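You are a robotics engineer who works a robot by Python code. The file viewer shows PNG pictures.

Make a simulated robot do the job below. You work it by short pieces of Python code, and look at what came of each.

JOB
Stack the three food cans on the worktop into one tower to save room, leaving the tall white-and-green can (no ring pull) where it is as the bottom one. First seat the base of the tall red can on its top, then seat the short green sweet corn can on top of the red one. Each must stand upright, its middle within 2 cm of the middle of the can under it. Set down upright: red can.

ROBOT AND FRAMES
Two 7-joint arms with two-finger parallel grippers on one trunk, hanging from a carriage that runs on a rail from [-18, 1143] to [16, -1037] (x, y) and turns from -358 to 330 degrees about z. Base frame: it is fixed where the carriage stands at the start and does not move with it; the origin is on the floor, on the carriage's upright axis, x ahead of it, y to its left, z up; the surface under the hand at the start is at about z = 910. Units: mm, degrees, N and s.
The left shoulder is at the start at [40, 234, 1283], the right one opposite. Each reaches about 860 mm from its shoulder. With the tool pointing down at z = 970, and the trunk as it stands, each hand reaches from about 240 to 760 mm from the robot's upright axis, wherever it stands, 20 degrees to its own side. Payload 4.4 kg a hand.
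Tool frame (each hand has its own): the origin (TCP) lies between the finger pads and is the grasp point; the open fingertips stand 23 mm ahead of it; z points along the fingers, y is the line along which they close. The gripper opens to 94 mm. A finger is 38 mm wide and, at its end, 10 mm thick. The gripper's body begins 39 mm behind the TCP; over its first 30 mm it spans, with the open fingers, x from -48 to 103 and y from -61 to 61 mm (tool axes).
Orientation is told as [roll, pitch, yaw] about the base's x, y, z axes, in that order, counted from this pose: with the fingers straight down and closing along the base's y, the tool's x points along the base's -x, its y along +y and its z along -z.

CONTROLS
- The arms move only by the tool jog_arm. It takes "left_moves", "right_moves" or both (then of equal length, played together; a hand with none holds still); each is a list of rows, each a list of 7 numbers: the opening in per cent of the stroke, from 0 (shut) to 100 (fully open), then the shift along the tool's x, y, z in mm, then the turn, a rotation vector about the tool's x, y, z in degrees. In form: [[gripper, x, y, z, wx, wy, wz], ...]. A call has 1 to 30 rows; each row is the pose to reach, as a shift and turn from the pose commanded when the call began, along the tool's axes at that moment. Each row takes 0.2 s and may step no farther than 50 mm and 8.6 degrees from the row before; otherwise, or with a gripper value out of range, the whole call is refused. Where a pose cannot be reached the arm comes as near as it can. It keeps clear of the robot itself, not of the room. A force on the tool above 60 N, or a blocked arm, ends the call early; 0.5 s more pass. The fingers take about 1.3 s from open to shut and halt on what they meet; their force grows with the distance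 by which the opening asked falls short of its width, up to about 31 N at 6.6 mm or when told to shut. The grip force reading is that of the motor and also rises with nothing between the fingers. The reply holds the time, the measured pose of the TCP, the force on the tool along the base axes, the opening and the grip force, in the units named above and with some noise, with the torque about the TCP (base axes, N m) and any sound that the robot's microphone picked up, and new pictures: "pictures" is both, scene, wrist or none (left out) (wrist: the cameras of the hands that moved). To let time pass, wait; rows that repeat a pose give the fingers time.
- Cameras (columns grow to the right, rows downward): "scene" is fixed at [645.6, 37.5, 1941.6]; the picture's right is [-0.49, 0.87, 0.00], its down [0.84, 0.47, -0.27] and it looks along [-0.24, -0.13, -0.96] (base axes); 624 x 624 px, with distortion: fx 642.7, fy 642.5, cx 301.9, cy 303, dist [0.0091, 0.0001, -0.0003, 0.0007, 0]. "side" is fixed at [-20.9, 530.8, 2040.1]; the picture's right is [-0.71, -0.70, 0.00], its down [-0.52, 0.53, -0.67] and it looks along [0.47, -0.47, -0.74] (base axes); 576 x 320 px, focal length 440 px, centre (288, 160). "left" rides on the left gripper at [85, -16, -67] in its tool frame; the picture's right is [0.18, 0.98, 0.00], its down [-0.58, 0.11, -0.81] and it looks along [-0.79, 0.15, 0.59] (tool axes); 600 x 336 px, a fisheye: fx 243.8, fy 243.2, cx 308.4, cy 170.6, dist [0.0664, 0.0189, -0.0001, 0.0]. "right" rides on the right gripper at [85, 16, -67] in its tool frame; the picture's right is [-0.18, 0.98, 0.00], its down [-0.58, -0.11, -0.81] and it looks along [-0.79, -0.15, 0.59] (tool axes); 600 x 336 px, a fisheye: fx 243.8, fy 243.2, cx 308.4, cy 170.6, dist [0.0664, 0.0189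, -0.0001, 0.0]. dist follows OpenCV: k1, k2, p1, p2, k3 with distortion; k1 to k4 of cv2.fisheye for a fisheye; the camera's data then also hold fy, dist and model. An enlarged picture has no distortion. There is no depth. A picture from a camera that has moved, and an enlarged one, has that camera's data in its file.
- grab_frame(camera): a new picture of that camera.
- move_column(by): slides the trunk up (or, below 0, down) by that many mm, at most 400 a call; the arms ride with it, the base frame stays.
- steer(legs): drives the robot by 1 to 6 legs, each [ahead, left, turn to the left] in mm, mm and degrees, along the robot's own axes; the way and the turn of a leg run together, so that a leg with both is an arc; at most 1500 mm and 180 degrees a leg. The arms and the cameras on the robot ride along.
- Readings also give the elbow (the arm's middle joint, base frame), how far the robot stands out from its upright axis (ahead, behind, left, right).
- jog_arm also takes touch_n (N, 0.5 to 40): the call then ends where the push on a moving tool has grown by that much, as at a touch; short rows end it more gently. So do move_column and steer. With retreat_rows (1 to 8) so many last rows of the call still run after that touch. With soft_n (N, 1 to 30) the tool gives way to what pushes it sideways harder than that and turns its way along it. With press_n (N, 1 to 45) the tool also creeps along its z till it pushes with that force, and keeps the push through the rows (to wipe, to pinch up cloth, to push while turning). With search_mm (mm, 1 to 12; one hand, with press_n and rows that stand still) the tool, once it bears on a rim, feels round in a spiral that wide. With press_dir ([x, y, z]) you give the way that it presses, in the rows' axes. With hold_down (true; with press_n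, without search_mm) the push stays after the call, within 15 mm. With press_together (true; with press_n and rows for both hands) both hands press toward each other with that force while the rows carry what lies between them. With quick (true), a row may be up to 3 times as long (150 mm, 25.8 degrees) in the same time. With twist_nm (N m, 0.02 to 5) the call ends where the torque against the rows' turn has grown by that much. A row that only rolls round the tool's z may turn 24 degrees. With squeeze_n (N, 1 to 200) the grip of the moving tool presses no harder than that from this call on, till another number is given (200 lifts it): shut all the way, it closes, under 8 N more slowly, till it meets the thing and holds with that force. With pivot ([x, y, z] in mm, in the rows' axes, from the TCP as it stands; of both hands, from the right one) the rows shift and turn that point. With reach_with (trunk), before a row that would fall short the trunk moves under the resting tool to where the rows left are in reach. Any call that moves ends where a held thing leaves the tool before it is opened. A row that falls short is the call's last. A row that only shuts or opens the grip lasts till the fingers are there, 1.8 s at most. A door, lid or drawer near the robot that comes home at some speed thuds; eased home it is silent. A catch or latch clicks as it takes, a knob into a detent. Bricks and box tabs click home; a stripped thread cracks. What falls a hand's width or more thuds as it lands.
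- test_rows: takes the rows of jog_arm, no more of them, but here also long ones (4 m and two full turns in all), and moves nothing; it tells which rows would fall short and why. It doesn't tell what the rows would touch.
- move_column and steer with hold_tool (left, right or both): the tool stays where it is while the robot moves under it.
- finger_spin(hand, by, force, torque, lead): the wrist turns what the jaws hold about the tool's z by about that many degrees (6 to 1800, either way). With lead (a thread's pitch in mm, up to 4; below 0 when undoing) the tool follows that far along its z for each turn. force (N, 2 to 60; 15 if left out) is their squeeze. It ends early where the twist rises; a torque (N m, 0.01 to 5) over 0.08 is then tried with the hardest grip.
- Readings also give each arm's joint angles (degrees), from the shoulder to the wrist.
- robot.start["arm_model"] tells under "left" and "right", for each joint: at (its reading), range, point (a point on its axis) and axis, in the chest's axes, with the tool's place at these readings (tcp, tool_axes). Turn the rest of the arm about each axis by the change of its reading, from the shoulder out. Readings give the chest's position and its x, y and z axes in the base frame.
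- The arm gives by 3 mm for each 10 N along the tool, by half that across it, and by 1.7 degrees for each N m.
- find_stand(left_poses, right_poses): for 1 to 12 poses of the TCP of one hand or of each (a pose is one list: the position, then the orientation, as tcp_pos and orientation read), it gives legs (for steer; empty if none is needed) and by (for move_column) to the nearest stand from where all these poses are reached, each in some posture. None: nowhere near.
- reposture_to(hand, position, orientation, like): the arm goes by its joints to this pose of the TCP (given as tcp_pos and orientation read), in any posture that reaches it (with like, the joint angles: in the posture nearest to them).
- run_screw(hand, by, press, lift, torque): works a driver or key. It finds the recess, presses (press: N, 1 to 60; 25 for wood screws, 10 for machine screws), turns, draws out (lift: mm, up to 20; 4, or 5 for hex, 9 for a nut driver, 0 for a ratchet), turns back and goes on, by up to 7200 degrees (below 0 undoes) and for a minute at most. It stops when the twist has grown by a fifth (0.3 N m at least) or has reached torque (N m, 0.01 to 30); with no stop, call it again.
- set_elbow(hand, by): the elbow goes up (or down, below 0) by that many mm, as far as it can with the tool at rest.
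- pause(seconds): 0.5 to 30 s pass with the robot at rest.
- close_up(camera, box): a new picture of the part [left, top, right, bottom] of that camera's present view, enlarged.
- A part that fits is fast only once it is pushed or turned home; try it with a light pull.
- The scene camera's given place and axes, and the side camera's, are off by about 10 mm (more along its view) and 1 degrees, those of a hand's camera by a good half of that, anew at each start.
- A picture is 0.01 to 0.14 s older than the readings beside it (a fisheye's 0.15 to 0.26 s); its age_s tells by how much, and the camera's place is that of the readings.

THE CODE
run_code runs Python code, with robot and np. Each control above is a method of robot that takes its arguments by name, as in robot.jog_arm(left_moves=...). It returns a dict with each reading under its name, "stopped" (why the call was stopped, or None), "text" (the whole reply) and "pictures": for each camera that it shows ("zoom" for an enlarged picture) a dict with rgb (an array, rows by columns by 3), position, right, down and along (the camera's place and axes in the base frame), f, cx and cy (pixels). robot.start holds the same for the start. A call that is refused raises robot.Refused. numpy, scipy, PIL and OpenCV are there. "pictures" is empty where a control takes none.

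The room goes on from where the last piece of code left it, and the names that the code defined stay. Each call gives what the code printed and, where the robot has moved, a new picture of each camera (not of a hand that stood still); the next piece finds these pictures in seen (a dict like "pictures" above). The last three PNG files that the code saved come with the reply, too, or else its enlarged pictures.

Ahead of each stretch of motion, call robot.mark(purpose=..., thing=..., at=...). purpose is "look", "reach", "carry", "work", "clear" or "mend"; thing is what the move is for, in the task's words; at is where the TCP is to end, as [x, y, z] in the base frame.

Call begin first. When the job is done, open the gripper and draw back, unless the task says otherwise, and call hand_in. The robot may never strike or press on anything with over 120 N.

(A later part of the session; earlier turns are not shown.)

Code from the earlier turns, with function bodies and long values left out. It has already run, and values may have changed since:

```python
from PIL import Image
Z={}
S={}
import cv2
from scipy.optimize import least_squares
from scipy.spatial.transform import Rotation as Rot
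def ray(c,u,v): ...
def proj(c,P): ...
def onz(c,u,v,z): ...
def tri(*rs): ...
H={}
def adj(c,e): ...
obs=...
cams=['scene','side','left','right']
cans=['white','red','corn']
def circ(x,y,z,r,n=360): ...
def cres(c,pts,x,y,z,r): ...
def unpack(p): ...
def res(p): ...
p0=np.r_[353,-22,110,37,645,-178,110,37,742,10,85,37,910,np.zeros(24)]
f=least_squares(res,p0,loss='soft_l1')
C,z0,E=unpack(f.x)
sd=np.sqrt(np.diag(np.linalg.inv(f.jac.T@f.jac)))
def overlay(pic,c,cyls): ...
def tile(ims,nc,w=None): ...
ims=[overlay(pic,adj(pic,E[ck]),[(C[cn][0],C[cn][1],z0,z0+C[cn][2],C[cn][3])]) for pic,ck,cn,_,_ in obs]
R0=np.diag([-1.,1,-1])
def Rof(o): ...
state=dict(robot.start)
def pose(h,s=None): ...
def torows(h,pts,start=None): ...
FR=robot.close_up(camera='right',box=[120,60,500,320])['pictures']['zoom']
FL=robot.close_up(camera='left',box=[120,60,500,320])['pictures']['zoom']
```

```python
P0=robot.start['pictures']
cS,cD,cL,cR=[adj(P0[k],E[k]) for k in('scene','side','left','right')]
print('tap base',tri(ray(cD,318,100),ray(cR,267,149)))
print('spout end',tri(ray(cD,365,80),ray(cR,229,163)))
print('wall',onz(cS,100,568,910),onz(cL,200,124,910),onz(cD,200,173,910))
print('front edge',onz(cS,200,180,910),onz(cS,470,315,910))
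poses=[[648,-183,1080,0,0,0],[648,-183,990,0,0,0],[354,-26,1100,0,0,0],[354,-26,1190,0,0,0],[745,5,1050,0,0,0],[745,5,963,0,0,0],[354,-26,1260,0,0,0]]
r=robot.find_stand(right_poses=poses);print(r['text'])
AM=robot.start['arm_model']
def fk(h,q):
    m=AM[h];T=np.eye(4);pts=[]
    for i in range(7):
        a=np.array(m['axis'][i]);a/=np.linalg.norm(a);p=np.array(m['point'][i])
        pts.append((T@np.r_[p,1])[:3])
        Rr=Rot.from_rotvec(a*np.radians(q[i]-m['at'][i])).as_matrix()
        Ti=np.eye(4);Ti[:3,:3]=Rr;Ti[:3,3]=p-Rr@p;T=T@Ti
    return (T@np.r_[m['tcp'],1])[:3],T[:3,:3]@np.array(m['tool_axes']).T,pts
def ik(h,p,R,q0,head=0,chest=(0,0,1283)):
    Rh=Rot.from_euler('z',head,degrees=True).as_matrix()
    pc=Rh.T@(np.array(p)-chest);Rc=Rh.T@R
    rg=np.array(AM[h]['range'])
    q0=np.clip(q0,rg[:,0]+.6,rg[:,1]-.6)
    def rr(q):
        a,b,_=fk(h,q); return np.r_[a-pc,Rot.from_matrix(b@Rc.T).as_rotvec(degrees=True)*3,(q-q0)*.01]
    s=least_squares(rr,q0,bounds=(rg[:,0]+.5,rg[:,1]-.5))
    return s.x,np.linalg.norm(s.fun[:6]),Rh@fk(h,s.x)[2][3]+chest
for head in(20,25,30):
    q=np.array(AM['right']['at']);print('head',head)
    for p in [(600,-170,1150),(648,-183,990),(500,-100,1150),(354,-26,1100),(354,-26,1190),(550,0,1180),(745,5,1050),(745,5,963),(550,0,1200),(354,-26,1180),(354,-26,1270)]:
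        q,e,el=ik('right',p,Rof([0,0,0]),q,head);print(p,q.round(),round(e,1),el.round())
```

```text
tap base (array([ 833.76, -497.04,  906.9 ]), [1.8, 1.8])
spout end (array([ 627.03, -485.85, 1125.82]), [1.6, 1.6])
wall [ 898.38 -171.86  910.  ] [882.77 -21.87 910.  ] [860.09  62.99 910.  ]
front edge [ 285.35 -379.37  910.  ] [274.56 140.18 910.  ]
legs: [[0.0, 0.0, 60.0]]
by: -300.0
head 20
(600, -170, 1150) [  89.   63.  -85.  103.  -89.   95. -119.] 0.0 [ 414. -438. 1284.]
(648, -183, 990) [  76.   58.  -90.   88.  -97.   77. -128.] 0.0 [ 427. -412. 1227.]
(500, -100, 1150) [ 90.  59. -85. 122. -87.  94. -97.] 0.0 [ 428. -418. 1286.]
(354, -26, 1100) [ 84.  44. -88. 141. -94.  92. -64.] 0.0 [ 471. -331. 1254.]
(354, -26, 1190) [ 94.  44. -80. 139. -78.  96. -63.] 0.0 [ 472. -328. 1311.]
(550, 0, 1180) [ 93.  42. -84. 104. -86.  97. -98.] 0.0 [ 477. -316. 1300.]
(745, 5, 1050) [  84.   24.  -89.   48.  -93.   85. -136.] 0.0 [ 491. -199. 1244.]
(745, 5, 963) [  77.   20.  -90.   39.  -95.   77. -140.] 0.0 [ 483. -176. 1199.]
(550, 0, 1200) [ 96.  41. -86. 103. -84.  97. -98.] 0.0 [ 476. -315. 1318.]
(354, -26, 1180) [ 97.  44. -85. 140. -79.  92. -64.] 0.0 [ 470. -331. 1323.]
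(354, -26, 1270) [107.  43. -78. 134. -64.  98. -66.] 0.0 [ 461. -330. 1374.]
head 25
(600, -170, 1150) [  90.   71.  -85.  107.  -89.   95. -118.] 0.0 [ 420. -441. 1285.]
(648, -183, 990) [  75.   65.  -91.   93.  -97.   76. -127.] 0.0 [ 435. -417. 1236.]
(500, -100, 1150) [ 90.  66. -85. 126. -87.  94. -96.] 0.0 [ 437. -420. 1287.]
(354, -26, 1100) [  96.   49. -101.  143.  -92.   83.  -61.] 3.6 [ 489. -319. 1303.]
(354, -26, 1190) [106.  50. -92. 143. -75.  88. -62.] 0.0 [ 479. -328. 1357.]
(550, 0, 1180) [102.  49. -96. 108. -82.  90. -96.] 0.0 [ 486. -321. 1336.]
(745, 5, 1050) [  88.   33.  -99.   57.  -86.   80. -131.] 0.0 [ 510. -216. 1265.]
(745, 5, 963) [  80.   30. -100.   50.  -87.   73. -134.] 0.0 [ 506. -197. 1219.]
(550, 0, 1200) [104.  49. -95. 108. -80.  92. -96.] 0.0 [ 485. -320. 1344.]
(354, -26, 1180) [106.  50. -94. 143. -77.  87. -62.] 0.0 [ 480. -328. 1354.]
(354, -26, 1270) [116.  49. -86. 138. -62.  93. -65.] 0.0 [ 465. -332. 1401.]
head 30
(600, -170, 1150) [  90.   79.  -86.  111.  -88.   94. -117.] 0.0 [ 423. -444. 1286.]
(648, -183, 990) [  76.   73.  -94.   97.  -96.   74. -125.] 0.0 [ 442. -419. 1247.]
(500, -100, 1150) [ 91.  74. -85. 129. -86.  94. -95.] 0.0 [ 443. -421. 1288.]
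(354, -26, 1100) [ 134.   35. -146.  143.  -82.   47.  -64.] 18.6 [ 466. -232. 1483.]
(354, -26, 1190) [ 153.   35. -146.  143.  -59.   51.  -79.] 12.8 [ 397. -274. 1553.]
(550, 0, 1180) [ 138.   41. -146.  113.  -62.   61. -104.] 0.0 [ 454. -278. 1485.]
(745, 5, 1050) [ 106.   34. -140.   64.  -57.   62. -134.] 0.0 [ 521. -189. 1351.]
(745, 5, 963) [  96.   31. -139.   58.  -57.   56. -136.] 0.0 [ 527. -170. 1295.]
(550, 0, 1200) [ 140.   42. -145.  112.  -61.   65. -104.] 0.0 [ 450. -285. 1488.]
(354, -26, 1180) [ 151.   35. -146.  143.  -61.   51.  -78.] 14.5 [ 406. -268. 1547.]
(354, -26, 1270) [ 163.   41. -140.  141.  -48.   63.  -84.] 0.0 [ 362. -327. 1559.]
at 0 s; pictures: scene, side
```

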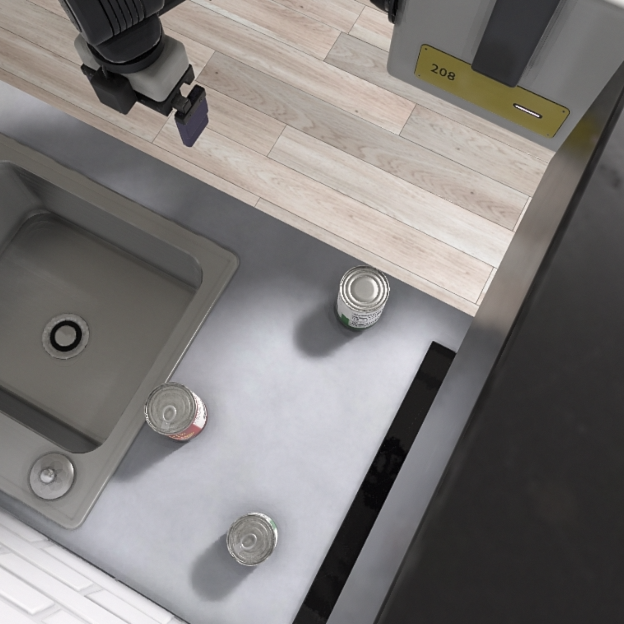

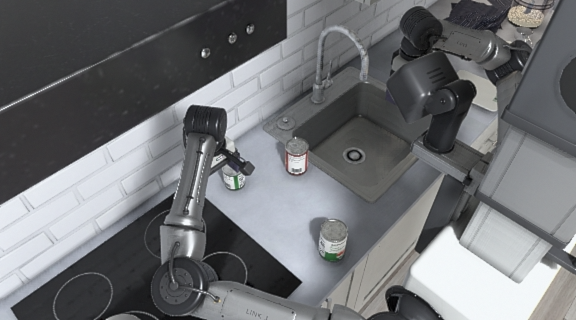

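```python
def show(r,h='right'):
    global state
    state=r
    print('stopped',r['stopped'],'t',r['clock'])
    for k in('tcp_pos','orientation','force','wrist_torque','width','gripper_force','joint angles','elbow'): print(' ',k,r[h+'_'+k])
    print(' ',r.get('robot x, y, heading'),r.get('chest position'))
    for l in r['text'].split('\n'):
        if 'sound' in l.lower() or 'heard' in l.lower() or 'short' in l.lower(): print(l)
robot.mark(purpose='reach',thing='tall red can',at=[648,-183,990])
r=robot.steer(legs=[[0,0,20]]);show(r);print(r['text'])
pts=[(100,p,Rof([0,0,0])) for p in [(648,-183,1080),(648,-183,990),(648,-183,1120),(354,-26,1130),(354,-26,1100),(354,-26,1190),(600,0,1150),(745,5,1050),(745,5,963),(600,0,1200),(354,-26,1210),(354,-26,1180),(354,-26,1260)]]
print(robot.test_rows(right_moves=torows('right',pts))['text'])
```

```text
stopped None t 1.6
  tcp_pos [465.8, -150.6, 1346.7]
  orientation [0.1, 0.0, 19.8]
  force [0.0, -0.8, 0.2]
  wrist_torque [0.0, -0.01, 0.01]
  width 94.0
  gripper_force 0.2
  joint angles [108.2, 61.0, -71.6, 117.6, -64.2, 115.2, -116.0]
  elbow [405.2, -434.7, 1360.8]
  [1.3, 1.8, 20.1] [0.5, -0.8, 1283.0]
clock: 1.6
left_tcp_pos: [478.2, 358.1, 1250.3]
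left_orientation: [0.0, 0.1, 19.9]
left_force: [0.3, -1.0, -0.4]
left_wrist_torque: [-0.01, -0.02, 0.0]
left_width: 94.1
left_gripper_force: 0.0
left_joint angles: [86.2, 30.3, -62.7, 87.3, 85.1, -115.1, 55.1]
left_elbow: [218.2, 503.6, 1274.6]
right_tcp_pos: [465.8, -150.6, 1346.7]
right_orientation: [0.1, 0.0, 19.8]
right_force: [0.0, -0.8, 0.2]
right_wrist_torque: [0.0, -0.01, 0.01]
right_width: 94.0
right_gripper_force: 0.2
right_joint angles: [108.2, 61.0, -71.6, 117.6, -64.2, 115.2, -116.0]
right_elbow: [405.2, -434.7, 1360.8]
trunk travel left (down, up): [-500.0, 270.0]
robot x, y, heading: [1.3, 1.8, 20.1]
stands out: [627.0, 94.0, 482.0, 623.0]
chest position: [0.5, -0.8, 1283.0]
chest axes: [[0.9403, 0.3402, 0.0], [-0.3402, 0.9403, -0.0002], [0.0, 0.0002, 1.0]]
every row is in reach
at 2 s; pictures: scene, right, left, side
```

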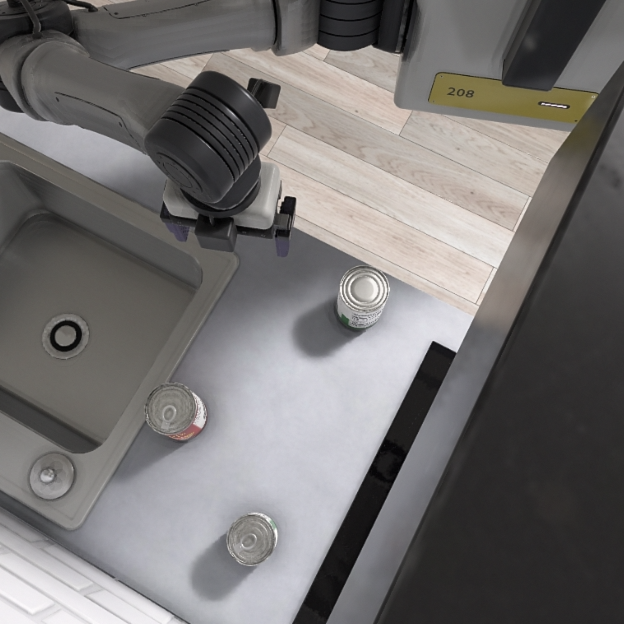

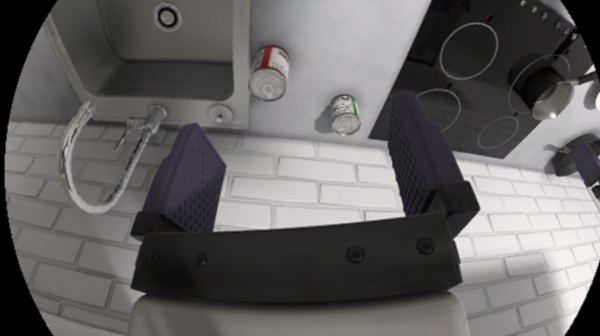

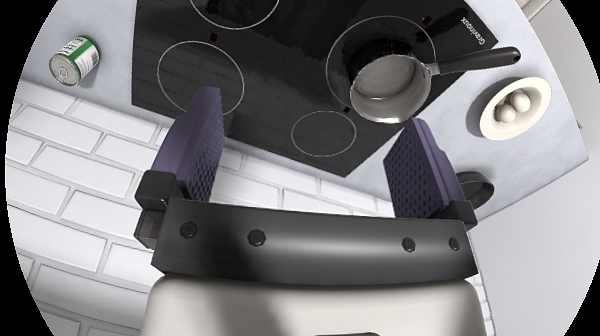

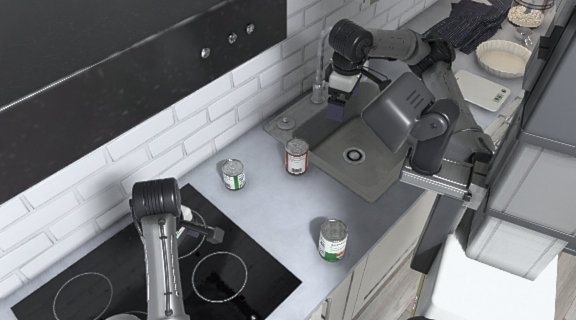

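```python
state1=dict(state)
H['R1red']=robot.close_up(camera='right',box=[230,35,310,115])['pictures']['zoom']
H['R1corn']=robot.close_up(camera='right',box=[310,80,380,150])['pictures']['zoom']
H['L1corn']=robot.close_up(camera='left',box=[35,20,115,100])['pictures']['zoom']
S['corn1']=robot.close_up(camera='side',box=[204,145,264,205])['pictures']['zoom']
Image.fromarray(tile([H['R1red']['rgb'],H['R1corn']['rgb'],H['L1corn']['rgb'],S['corn1']['rgb']],2)).save('h.png')
```

```text
at 2 s; pictures: h.png
```

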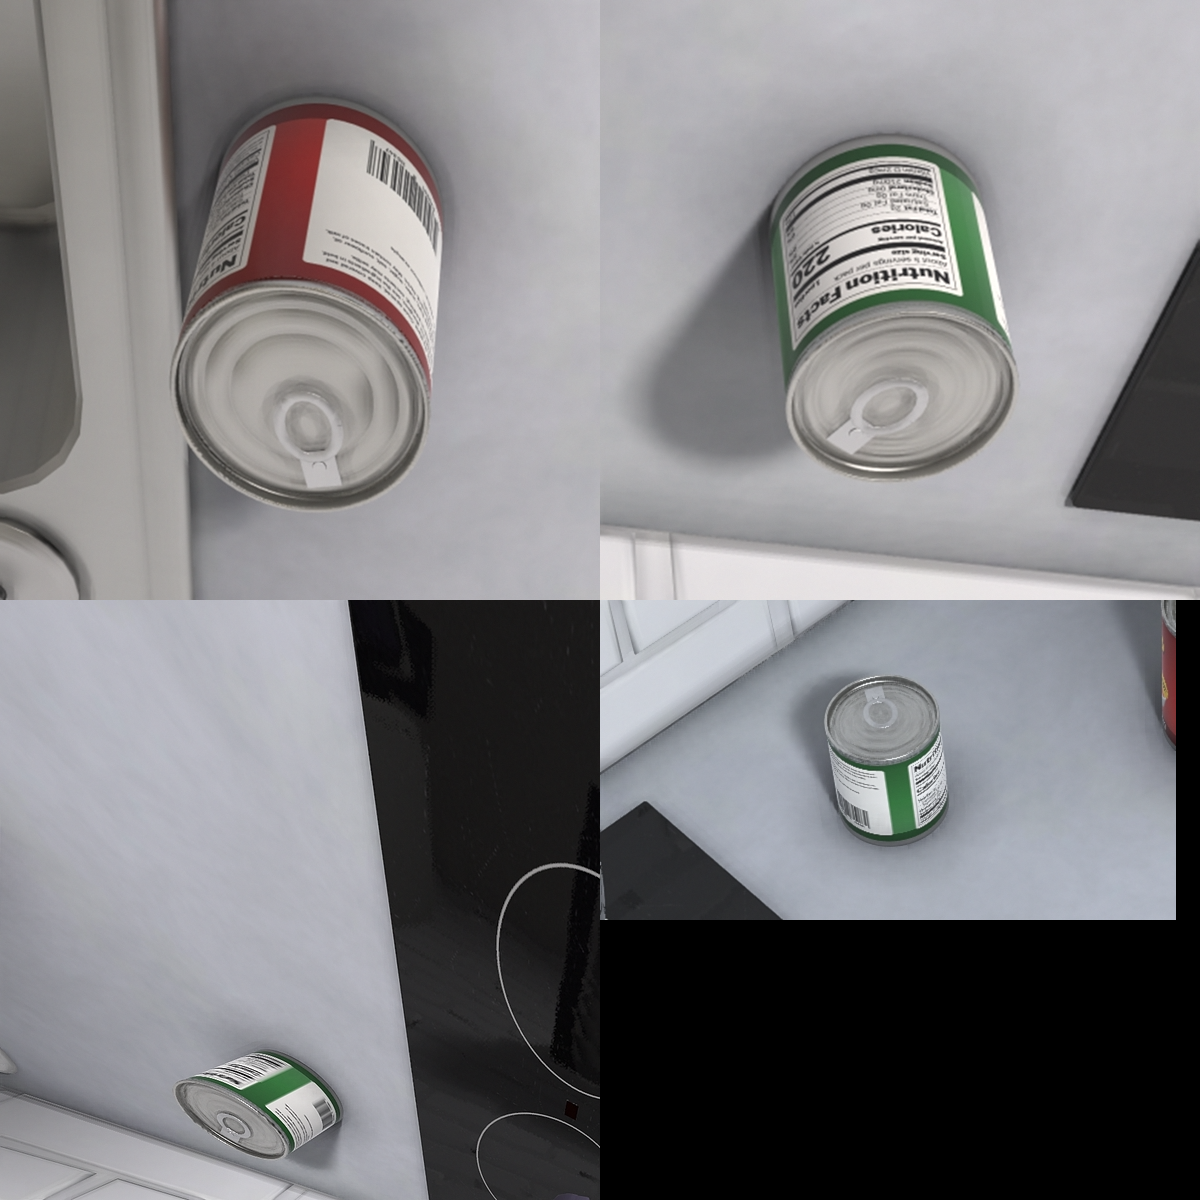

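```python
from scipy.spatial.transform import Slerp
from math import comb
def bez(ctrl,t):
    ctrl=np.array(ctrl,float);n=len(ctrl)-1
    return sum(comb(n,i)*((1-t)**(n-i)*t**i)[:,None]*ctrl[i] for i in range(n+1))
def curve(h,ctrl,Rend,g,n=None,vmax=42,start=None,dense=None):
    p0,Rs=start or pose(h)
    D=dense if dense is not None else bez([p0]+list(ctrl),np.linspace(0,1,400))
    s=np.r_[0,np.cumsum(np.linalg.norm(np.diff(D,axis=0),axis=1))];L=s[-1]
    def prof(n):
        w=np.minimum(1,np.minimum((np.arange(n)+.8)/2.8,(n-np.arange(n)-.3)/3.2));return np.cumsum(w)/w.sum()
    if n is None:
        n=2
        while np.diff(np.r_[0,prof(n)]).max()*L>vmax:n+=1
    u=prof(n);sl=Slerp([0,1],Rot.from_matrix([Rs,Rend]))
    return [(g,np.array([np.interp(a*L,s,D[:,k]) for k in range(3)]),sl(min(a,1)).as_matrix()) for a in u]
Rd=Rof([0,0,0])
pts=curve('right',[(648,-183,1220),(648,-183,1068)],Rd,100)
rows=torows('right',pts);print(len(rows),robot.test_rows(right_moves=rows)['text'])
r=robot.jog_arm(right_moves=rows);show(r)
cmd=(pts[-1][1],Rd)
```

```text
11 every row is in reach
stopped None t 4.1
  tcp_pos [647.6, -183.1, 1067.2]
  orientation [0.1, 0.2, 0.0]
  force [0.2, -1.2, 0.3]
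  wrist_torque [0.02, -0.01, 0.0]
  width 94.0
  gripper_force 0.1
  joint angles [86.4, 59.3, -93.4, 91.5, -91.9, 83.6, -127.8]
  elbow [425.0, -421.2, 1265.6]
  [1.3, 1.8, 20.1] [-0.8, 1.0, 1282.7]
at 4 s; pictures: scene, right, side
```

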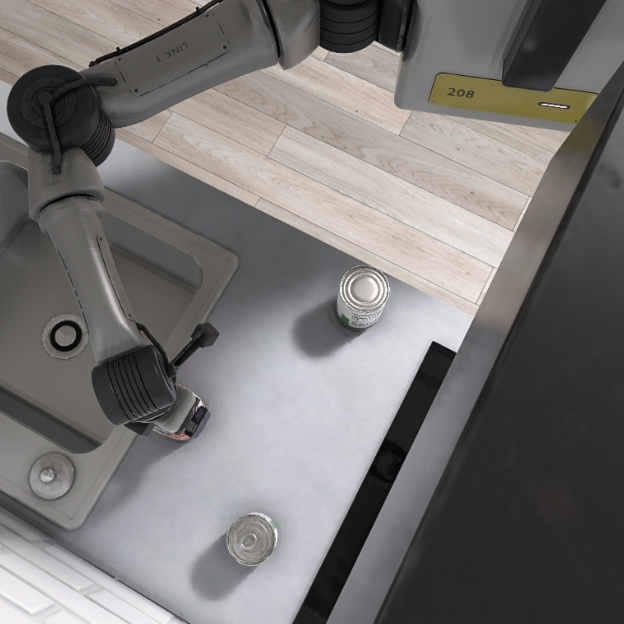

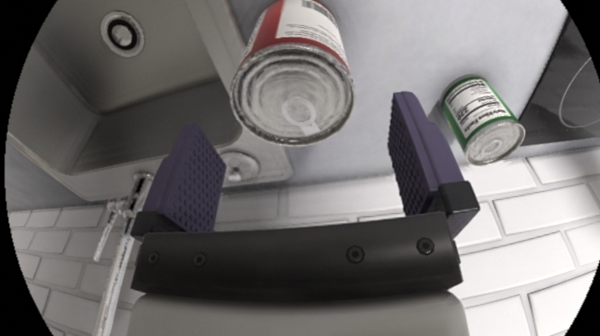

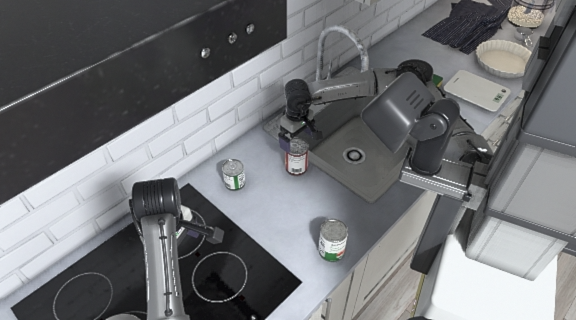

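```python
state2=dict(state)
H['R2red']=robot.close_up(camera='right',box=[215,5,375,165])['pictures']['zoom']
H['R2corn']=robot.close_up(camera='right',box=[430,65,540,175])['pictures']['zoom']
H['R2fl']=robot.close_up(camera='right',box=[135,110,245,220])['pictures']['zoom']
H['R2fr']=robot.close_up(camera='right',box=[360,80,470,190])['pictures']['zoom']
S['red2']=robot.close_up(camera='side',box=[266,115,326,175])['pictures']['zoom']
Image.fromarray(tile([H[k]['rgb'] for k in('R2red','R2corn','R2fl','R2fr')],2)).save('h.png')
Image.fromarray(cv2.resize(S['red2']['rgb'],None,fx=2,fy=2,interpolation=cv2.INTER_CUBIC)).save('s.png')
```

```text
at 4 s; pictures: h.png, s.png
```

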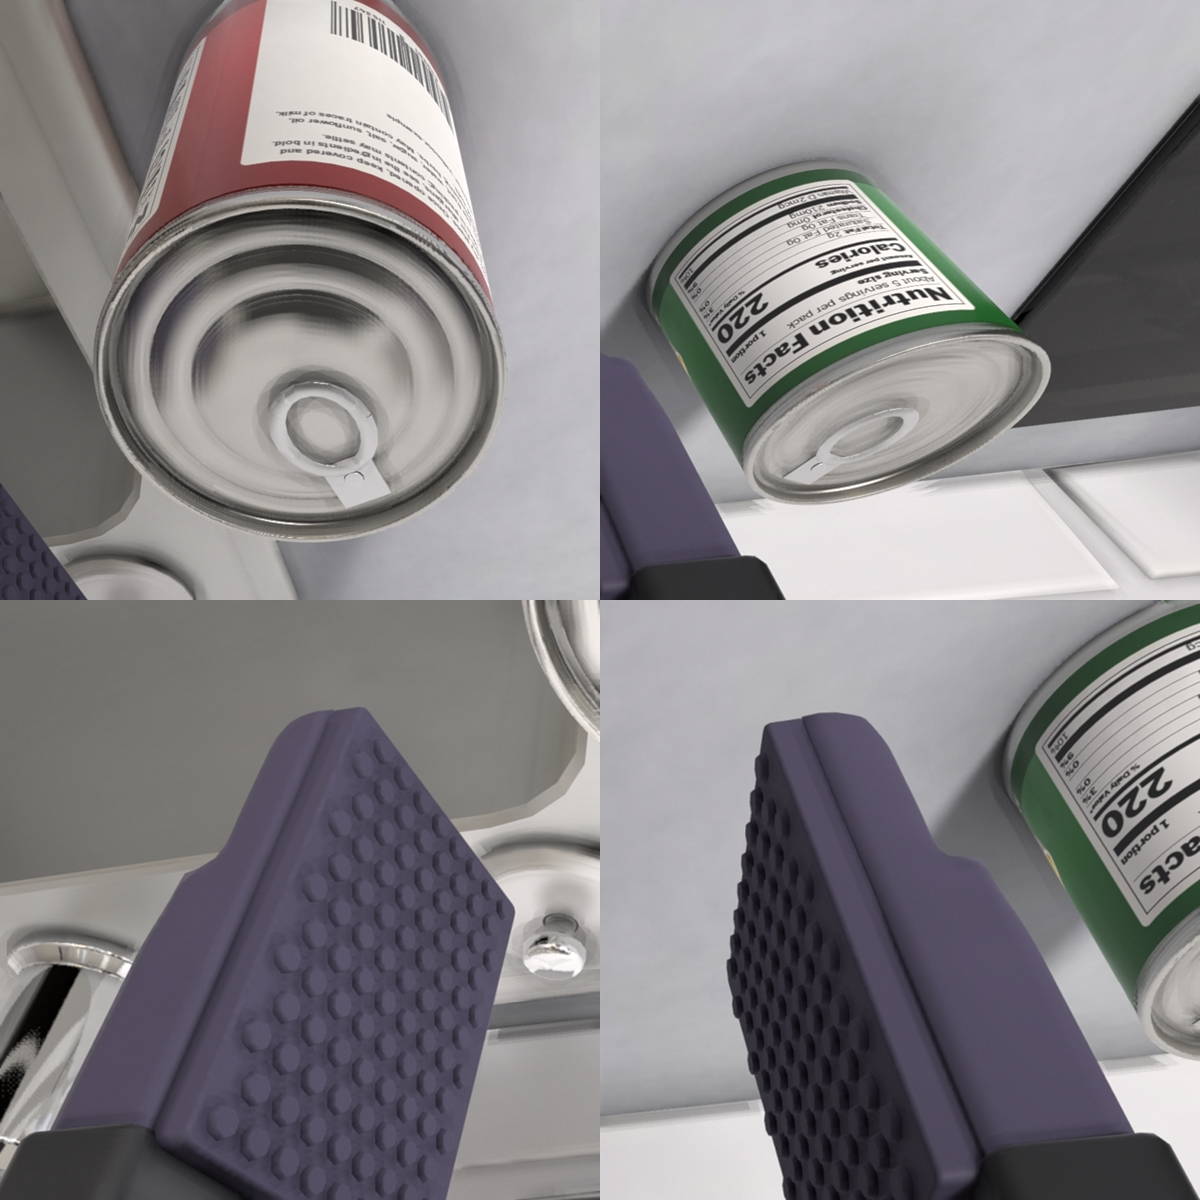

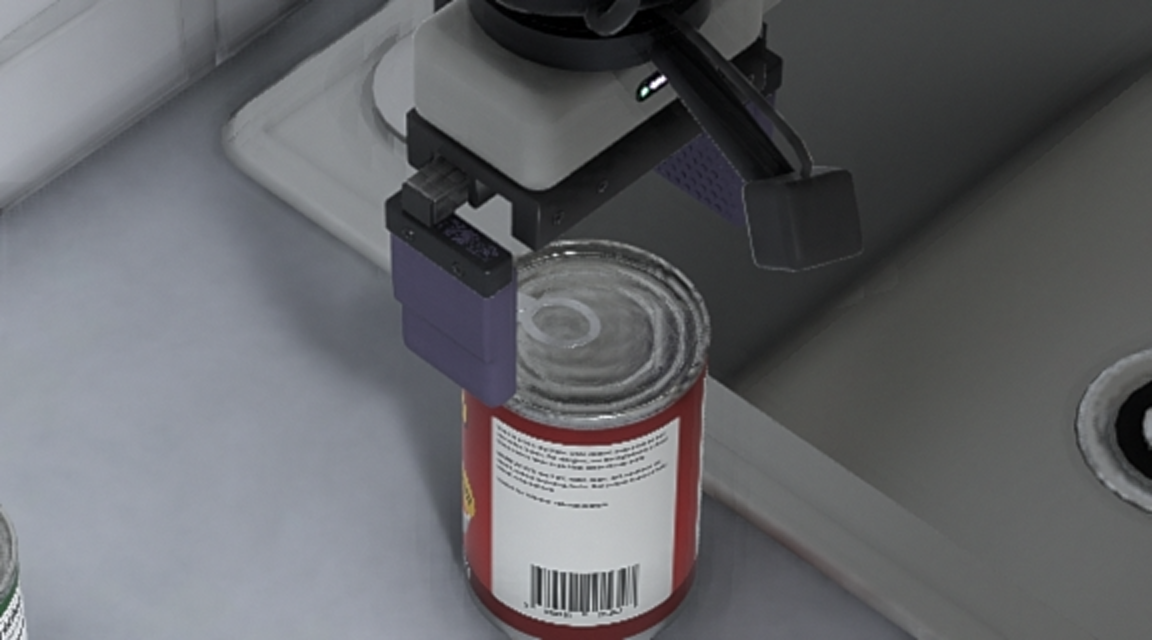

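```python
def adj(c,e):  # error in the camera's own frame
    B=np.c_[c['right'],c['down'],c['along']]
    U,_,Vt=np.linalg.svd(B);B=U@Vt
    B2=B@Rot.from_rotvec(np.radians(e[3:6])).as_matrix()
    d=dict(c);d['position']=np.array(c['position'])+B@e[:3]
    d['right'],d['down'],d['along']=B2.T
    return d
obs+= [
 (H['R1red'],'right','red',[(170,385),(432,410),(285,279),(320,512),(215,480),(390,320)],[(315,96),(240,126),(410,142)]),
 (H['R1corn'],'right','corn',[(184,400),(418,378),(310,303),(280,482)],[(280,134),(200,163),(350,156)]),
 (H['L1corn'],'left','corn',[(174,490),(290,549),(277,561),(225,489),(215,538)],[(265,449),(343,510)]),
 (S['corn1'],'side','corn',[(224,120),(341,118),(282,75),(284,165)],[(293,246)]),
 (H['R2red'],'right','red',[(94,365),(507,365),(300,190),(310,542),(150,480),(455,485),(150,248),(450,252)],[]),
 (H['R2corn'],'right','corn',[(143,460),(451,365),(225,504),(370,325),(230,372),(350,468)],[(215,160),(110,198),(50,275)]),
]
p2,R2=pose('right',state2)
fin=[(H['R2fl'],(365,106),(19,-47.7,23)),(H['R2fl'],(517,308),(-19,-47.7,23)),(H['R2fr'],(165,122),(19,47.7,23)),(H['R2fr'],(130,358),(-19,47.7,23))]
pobs=[(pic,'right',uv,p2+R2@np.array(t)) for pic,uv,t in fin]
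sred=S['red2']
pobs+=[(sred,'side',(498/2,408/2),p2+R2@np.array([19,56,23]))]
def res2(p):
    C,z0,E=unpack(p);r=list(res(p))
    for pic,ck,uv,P in pobs:
        c=adj(pic,E[ck]);d=np.linalg.norm(P-c['position'])
        r+=list((proj(c,P)[0]-uv)*d/c['f']/(0.7 if ck=='right' else 2))
    return np.array(r)
f=least_squares(res2,np.r_[f.x[:13],np.zeros(24)],loss='soft_l1');C,z0,E=unpack(f.x)
print(C,z0,E);print(res2(f.x))
sd=np.sqrt(np.diag(np.linalg.inv(f.jac.T@f.jac)));print(sd[:13])
ims=[overlay(pic,adj(pic,E[ck]),[(C[cn][0],C[cn][1],z0,z0+C[cn][2],C[cn][3])]) for pic,ck,cn,_,_ in obs]
Image.fromarray(tile(ims[10:],3)).save('o1.png')
```

```text
{'white': array([356.61, -28.72, 109.74,  37.66]), 'red': array([ 650.45, -186.9 ,  106.37,   38.21]), 'corn': array([748.79,   2.11,  78.51,  34.99])} 908.8242736655865 {'scene': array([-5.71,  0.67, -0.98,  0.07, -0.22,  0.11]), 'side': array([  1.62, -16.  ,   1.73,  -0.61,  -0.06,   0.2 ]), 'left': array([-5.18, -0.3 , -0.67,  0.72,  0.21,  0.21]), 'right': array([ 4.88, -1.99, -1.65,  0.14,  0.89,  0.06])}
[ 0.13 -0.11  0.21  0.25 -0.12 -0.15 -0.19 -0.33  0.06 -0.28 -1.82 -0.47 -0.45 -0.19 -2.29 -0.36 -1.76 -0.57 -1.84 -0.01 -0.87 -0.38 -0.56  0.19
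  0.13  0.06  0.4   0.12 -1.93 -0.56  0.73  0.2   0.6  -0.58 -0.73  0.15  2.49 -3.94  0.16 -1.65 -1.32  0.03  0.39  0.38  2.13  2.77 -2.06  0.81
  2.55 -0.44  0.51  0.65  2.14 -0.25 -1.37  0.42 -0.08  1.19  1.09 -7.19 -0.52 -1.84  1.49 -0.05  0.49 -0.03  3.76  0.27  1.14 -0.89 -0.74 -0.17
  0.7   0.14  3.01  0.9   0.35  0.78 -0.91 -1.41 -0.92  0.69  0.4  -0.17  0.52 -1.43 -1.59 -0.17 -0.69  1.52  0.85 -0.   -0.88  0.15 -0.9  -0.05
  1.12  0.16 -0.76 -0.1   0.41  0.72 -0.59 -0.97 -1.64 -0.09 -0.24 -0.87  1.55  1.68  1.82  4.   -0.3   1.45 -0.33 -0.82  0.1  -0.14  0.11 -0.34
  0.17  0.23 -2.29  0.25 -0.94 -0.09  0.31 -1.35 -0.08 -0.17  2.01  0.6   0.6   1.27 -0.52 -0.43  0.39  2.5   0.17 -0.39 -0.27 -0.89  0.34  0.21
  0.18 -0.87 -0.18  3.74 -0.14  0.18]
[1.09 1.15 1.75 0.26 0.93 0.47 0.74 0.19 1.04 0.68 0.59 0.18 1.23]
at 4 s; pictures: o1.png
```

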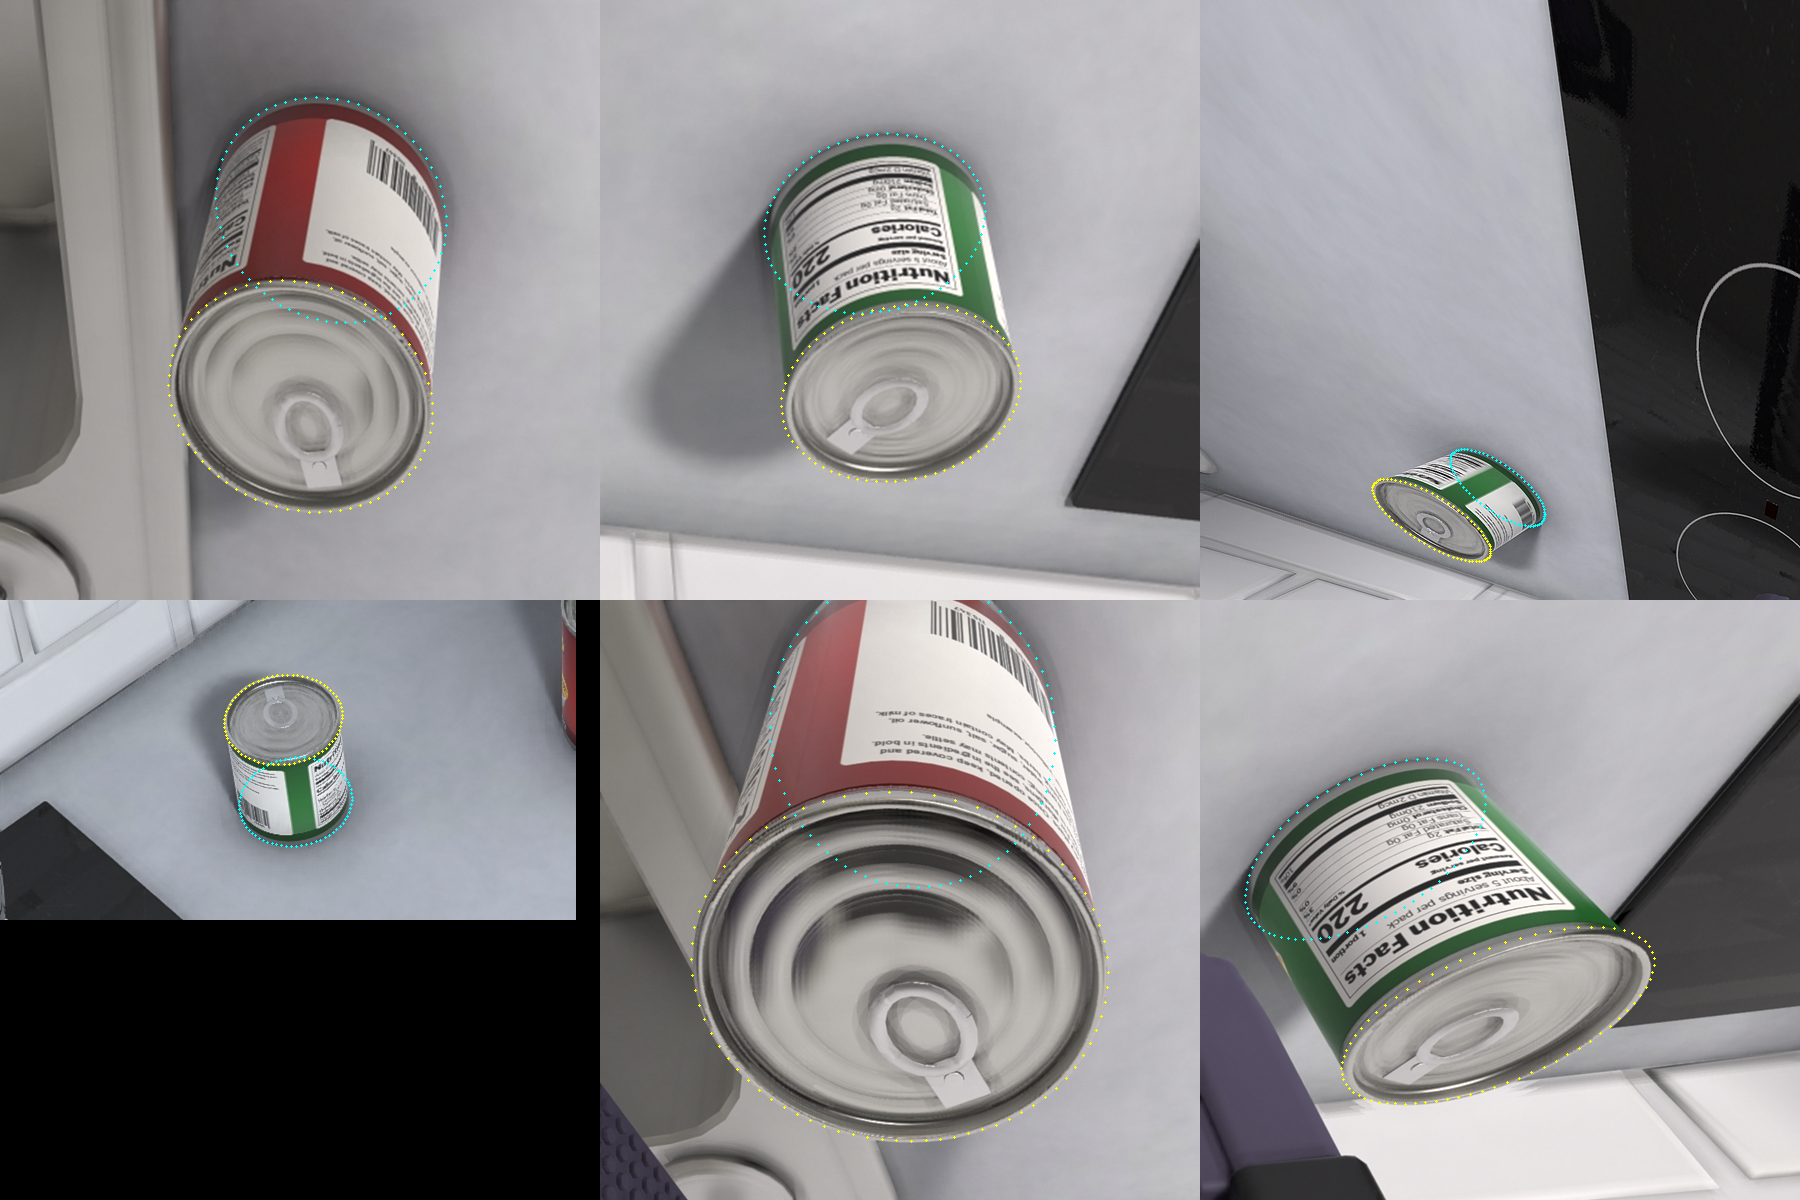

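```python
G=np.array([650.3,-186.8,989.])
robot.mark(purpose='reach',thing='tall red can',at=list(G))
pts=curve('right',[(G[0],G[1],1055),(G[0],G[1],1040),G],Rd,100,vmax=24,start=cmd)
pts+=[(100,G,Rd),(0,G,Rd)]
rows=torows('right',pts,start=cmd);print(np.array(rows))
r=robot.jog_arm(right_moves=rows);show(r);cmd=(G,Rd)
```

```text
[[100.    -0.9   -1.49   6.2    0.     0.     0.  ]
 [100.    -1.87  -3.09  20.55   0.     0.     0.  ]
 [100.    -2.25  -3.71  43.08   0.     0.     0.  ]
 [100.    -2.3   -3.79  62.1    0.     0.     0.  ]
 [100.    -2.3   -3.8   74.07   0.     0.     0.  ]
 [100.    -2.3   -3.8   79.     0.     0.     0.  ]
 [100.    -2.3   -3.8   79.     0.     0.     0.  ]
 [  0.    -2.3   -3.8   79.     0.     0.     0.  ]]
stopped None t 6.9
  tcp_pos [650.3, -186.8, 988.5]
  orientation [0.1, 0.2, 0.1]
  force [0.6, 0.4, 0.5]
  wrist_torque [-0.02, 0.0, 0.01]
  width 75.0
  gripper_force 30.6
  joint angles [78.9, 57.5, -95.0, 87.7, -95.4, 75.5, -129.0]
  elbow [431.3, -414.8, 1237.1]
  [1.3, 1.8, 20.1] [-0.9, 0.9, 1282.7]
at 7 s; pictures: scene, right, side
```

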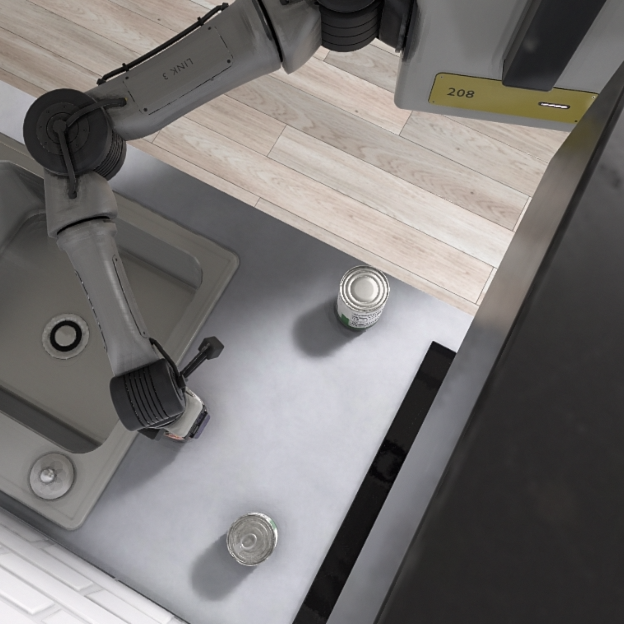

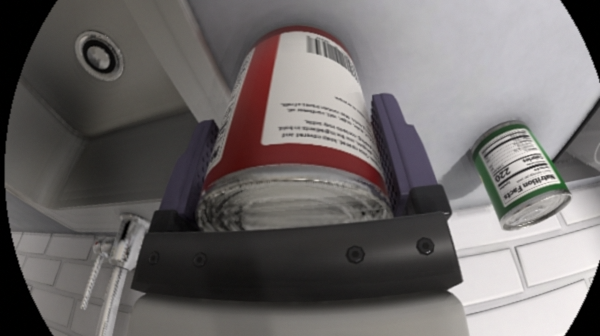

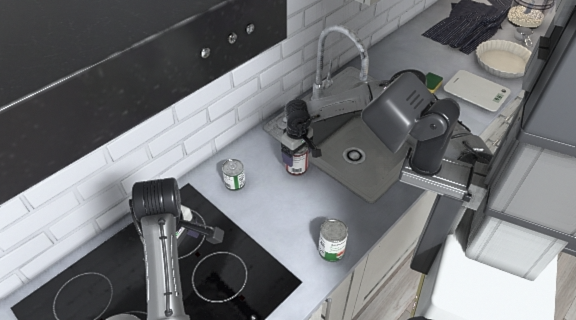

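```python
state3=dict(state)
H['R3red']=robot.close_up(camera='right',box=[180,15,410,245])['pictures']['zoom']
W=np.array([356.6,-28.7])
robot.mark(purpose='carry',thing='tall red can',at=[W[0],W[1],1098])
T=np.array([W[0],W[1],1120.])
pts=curve('right',[(G[0],G[1],1160),(W[0],W[1],1190),T],Rd,0,vmax=42,start=cmd)
for g,p,_ in pts: print(p.round(),round(np.hypot(*(p[:2]-W))),round(p[2]-1099))
rows=torows('right',pts,start=cmd);t=robot.test_rows(right_moves=rows)['text'];print(t)
if 'every row' in t:
    r=robot.jog_arm(right_moves=rows);show(r);cmd=(T,Rd)
    state4=dict(state)
    Z['h1']=robot.close_up(camera='scene',box=[305,230,425,350])['pictures']['zoom']
    S['h1']=robot.close_up(camera='side',box=[293,185,373,265])['pictures']['zoom']
    H['R4']=robot.close_up(camera='right',box=[180,15,410,245])['pictures']['zoom']
    Image.fromarray(tile([Z['h1']['rgb'],cv2.resize(S['h1']['rgb'][:,128:448],None,fx=1.95,fy=1.95,interpolation=cv2.INTER_CUBIC),H['R3red']['rgb'],H['R4']['rgb']],2)).save('h.png')
```

```text
[ 650. -187. 1001.] 333 -98
[ 645. -184. 1026.] 328 -73
[ 629. -175. 1062.] 309 -37
[ 604. -162. 1092.] 281 -7
[ 574. -146. 1114.] 247 15
[ 542. -128. 1131.] 210 32
[ 508. -110. 1144.] 171 45
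[ 472.  -91. 1152.] 132 53
[ 437.  -72. 1155.] 91 56
[ 401.  -53. 1153.] 50 54
[ 372.  -37. 1143.] 17 44
[ 358.  -30. 1129.] 2 30
[ 357.  -29. 1120.] 0 21
every row is in reach
stopped stopped in row 6 (right hand): the held thing left the tool; the commanded pose is now the measured one t 8.5
  tcp_pos [590.2, -153.9, 1106.5]
  orientation [0.3, -0.3, 0.2]
  force [-0.9, 0.2, 0.2]
  wrist_torque [0.0, 0.0, -0.01]
  width 34.9
  gripper_force 0.1
  joint angles [87.5, 61.6, -89.1, 105.6, -91.7, 88.7, -116.4]
  elbow [417.1, -431.3, 1274.5]
  [1.3, 1.8, 20.1] [-0.8, 0.7, 1282.8]
at 9 s; pictures: scene, right, side, h.png
```

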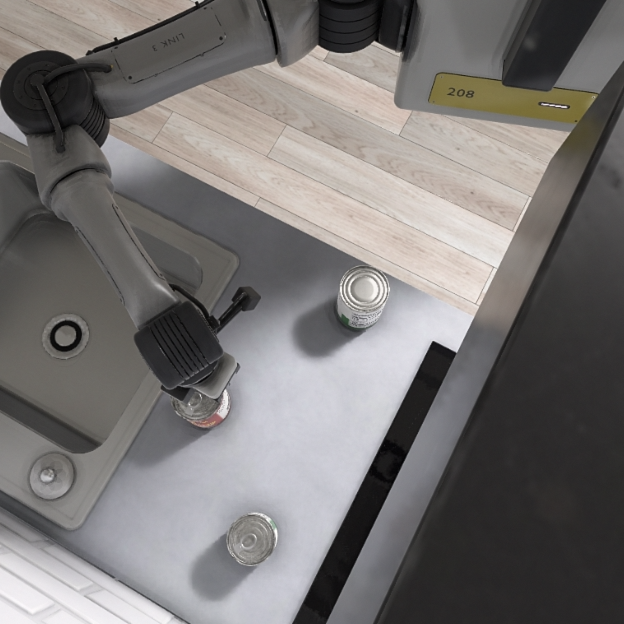

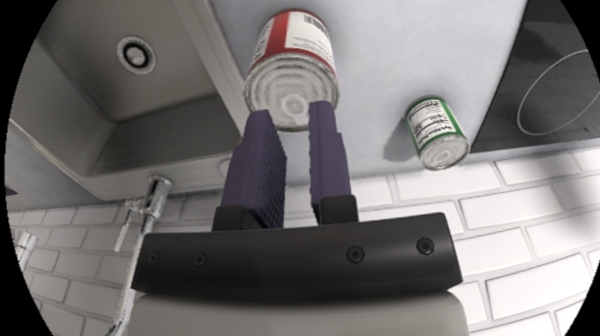

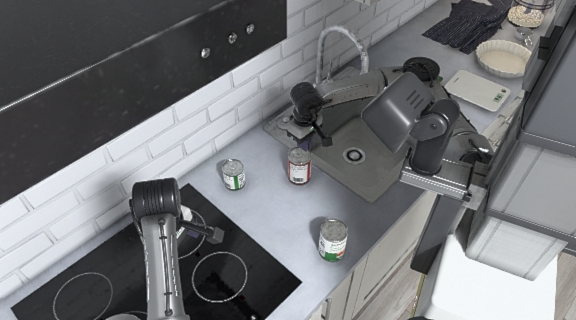

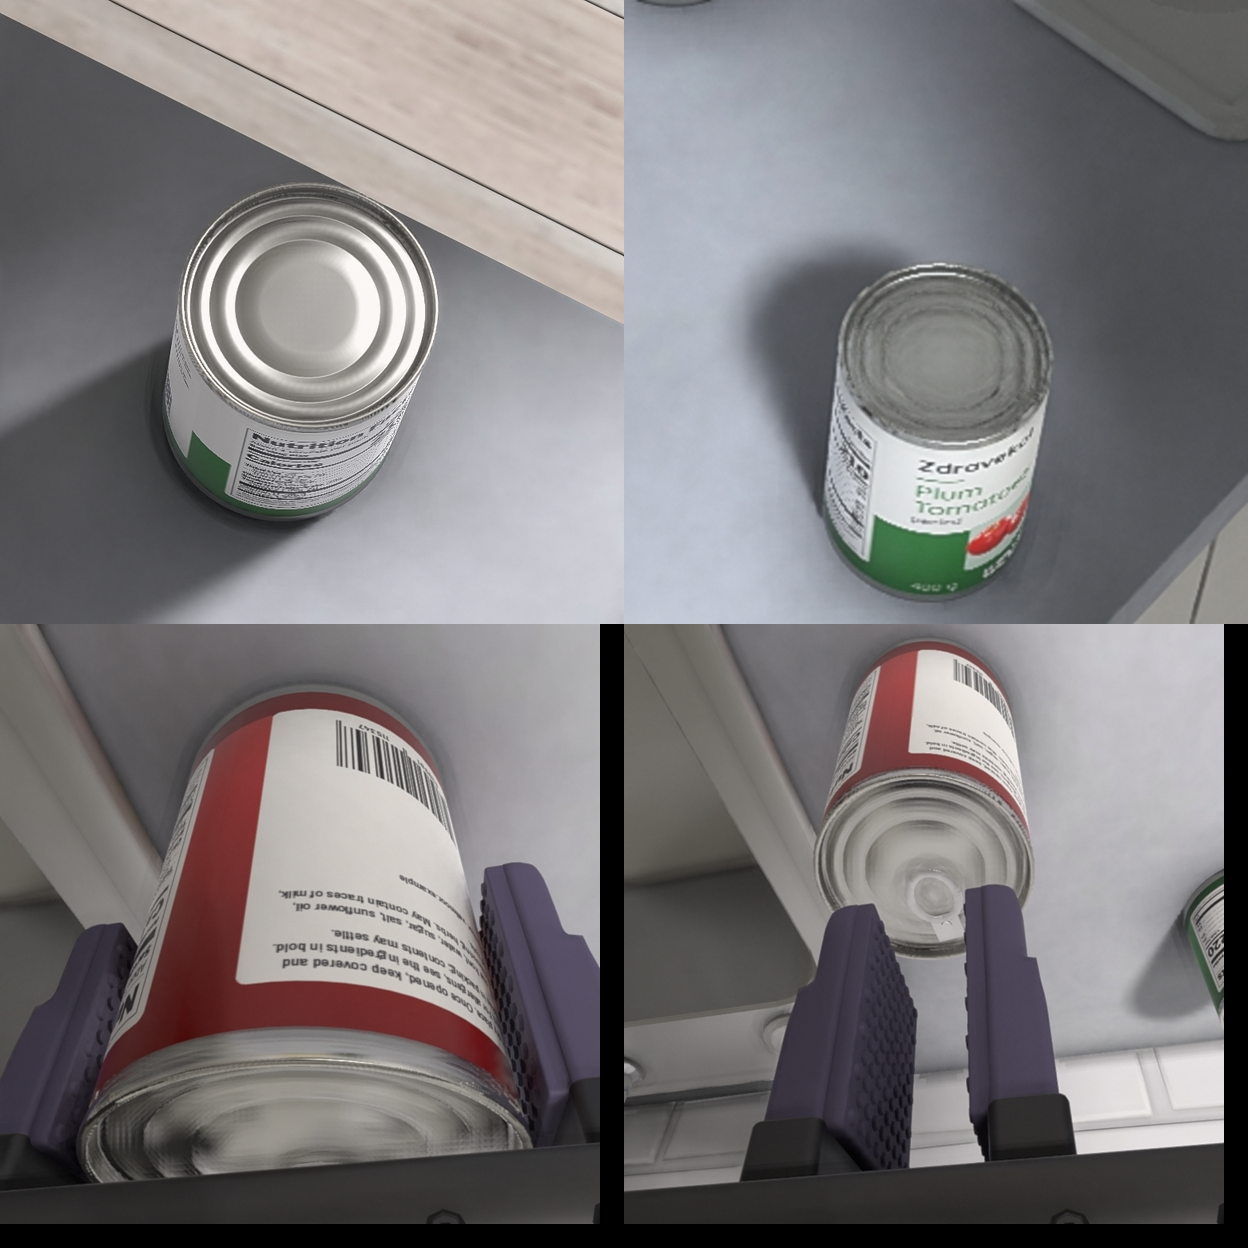

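```python
print(r['text'])
Z['red4']=robot.close_up(camera='scene',box=[150,355,250,455])['pictures']['zoom']
S['red4']=robot.close_up(camera='side',box=[270,135,330,195])['pictures']['zoom']
H['R4red']=robot.close_up(camera='right',box=[225,0,365,140])['pictures']['zoom']
H['R4corn']=robot.close_up(camera='right',box=[392,85,484,177])['pictures']['zoom']
Image.fromarray(tile([Z['red4']['rgb'],cv2.resize(S['red4']['rgb'][:,128:448],None,fx=1.95,fy=1.95,interpolation=cv2.INTER_CUBIC),H['R4red']['rgb'],H['R4corn']['rgb']],2)).save('h.png')
```

```text
clock: 8.5
left_tcp_pos: [478.1, 358.6, 1248.7]
left_orientation: [0.0, 0.1, 19.9]
left_force: [-0.9, -0.2, 0.4]
left_wrist_torque: [-0.01, 0.01, 0.0]
left_width: 94.1
left_gripper_force: 0.1
left_joint angles: [86.3, 30.3, -62.7, 87.2, 85.1, -115.2, 55.1]
left_elbow: [218.2, 503.6, 1274.6]
right_tcp_pos: [590.2, -153.9, 1106.5]
right_orientation: [0.3, -0.3, 0.2]
right_force: [-0.9, 0.2, 0.2]
right_wrist_torque: [0.0, 0.0, -0.01]
right_width: 34.9
right_gripper_force: 0.1
right_joint angles: [87.5, 61.6, -89.1, 105.6, -91.7, 88.7, -116.4]
right_elbow: [417.1, -431.3, 1274.5]
right joints allow a turn about the tool's z of: [280.0, -50.0]
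trunk travel left (down, up): [-500.0, 270.0]
robot x, y, heading: [1.3, 1.8, 20.1]
stands out: [627.0, 94.0, 482.0, 620.0]
chest position: [-0.8, 0.7, 1282.8]
chest axes: [[0.9402, 0.3405, 0.0], [-0.3405, 0.9402, -0.0002], [-0.0001, 0.0002, 1.0]]
stopped in row 6 (right hand): the held thing left the tool; the commanded pose is now the measured one
at 9 s; pictures: h.png
```

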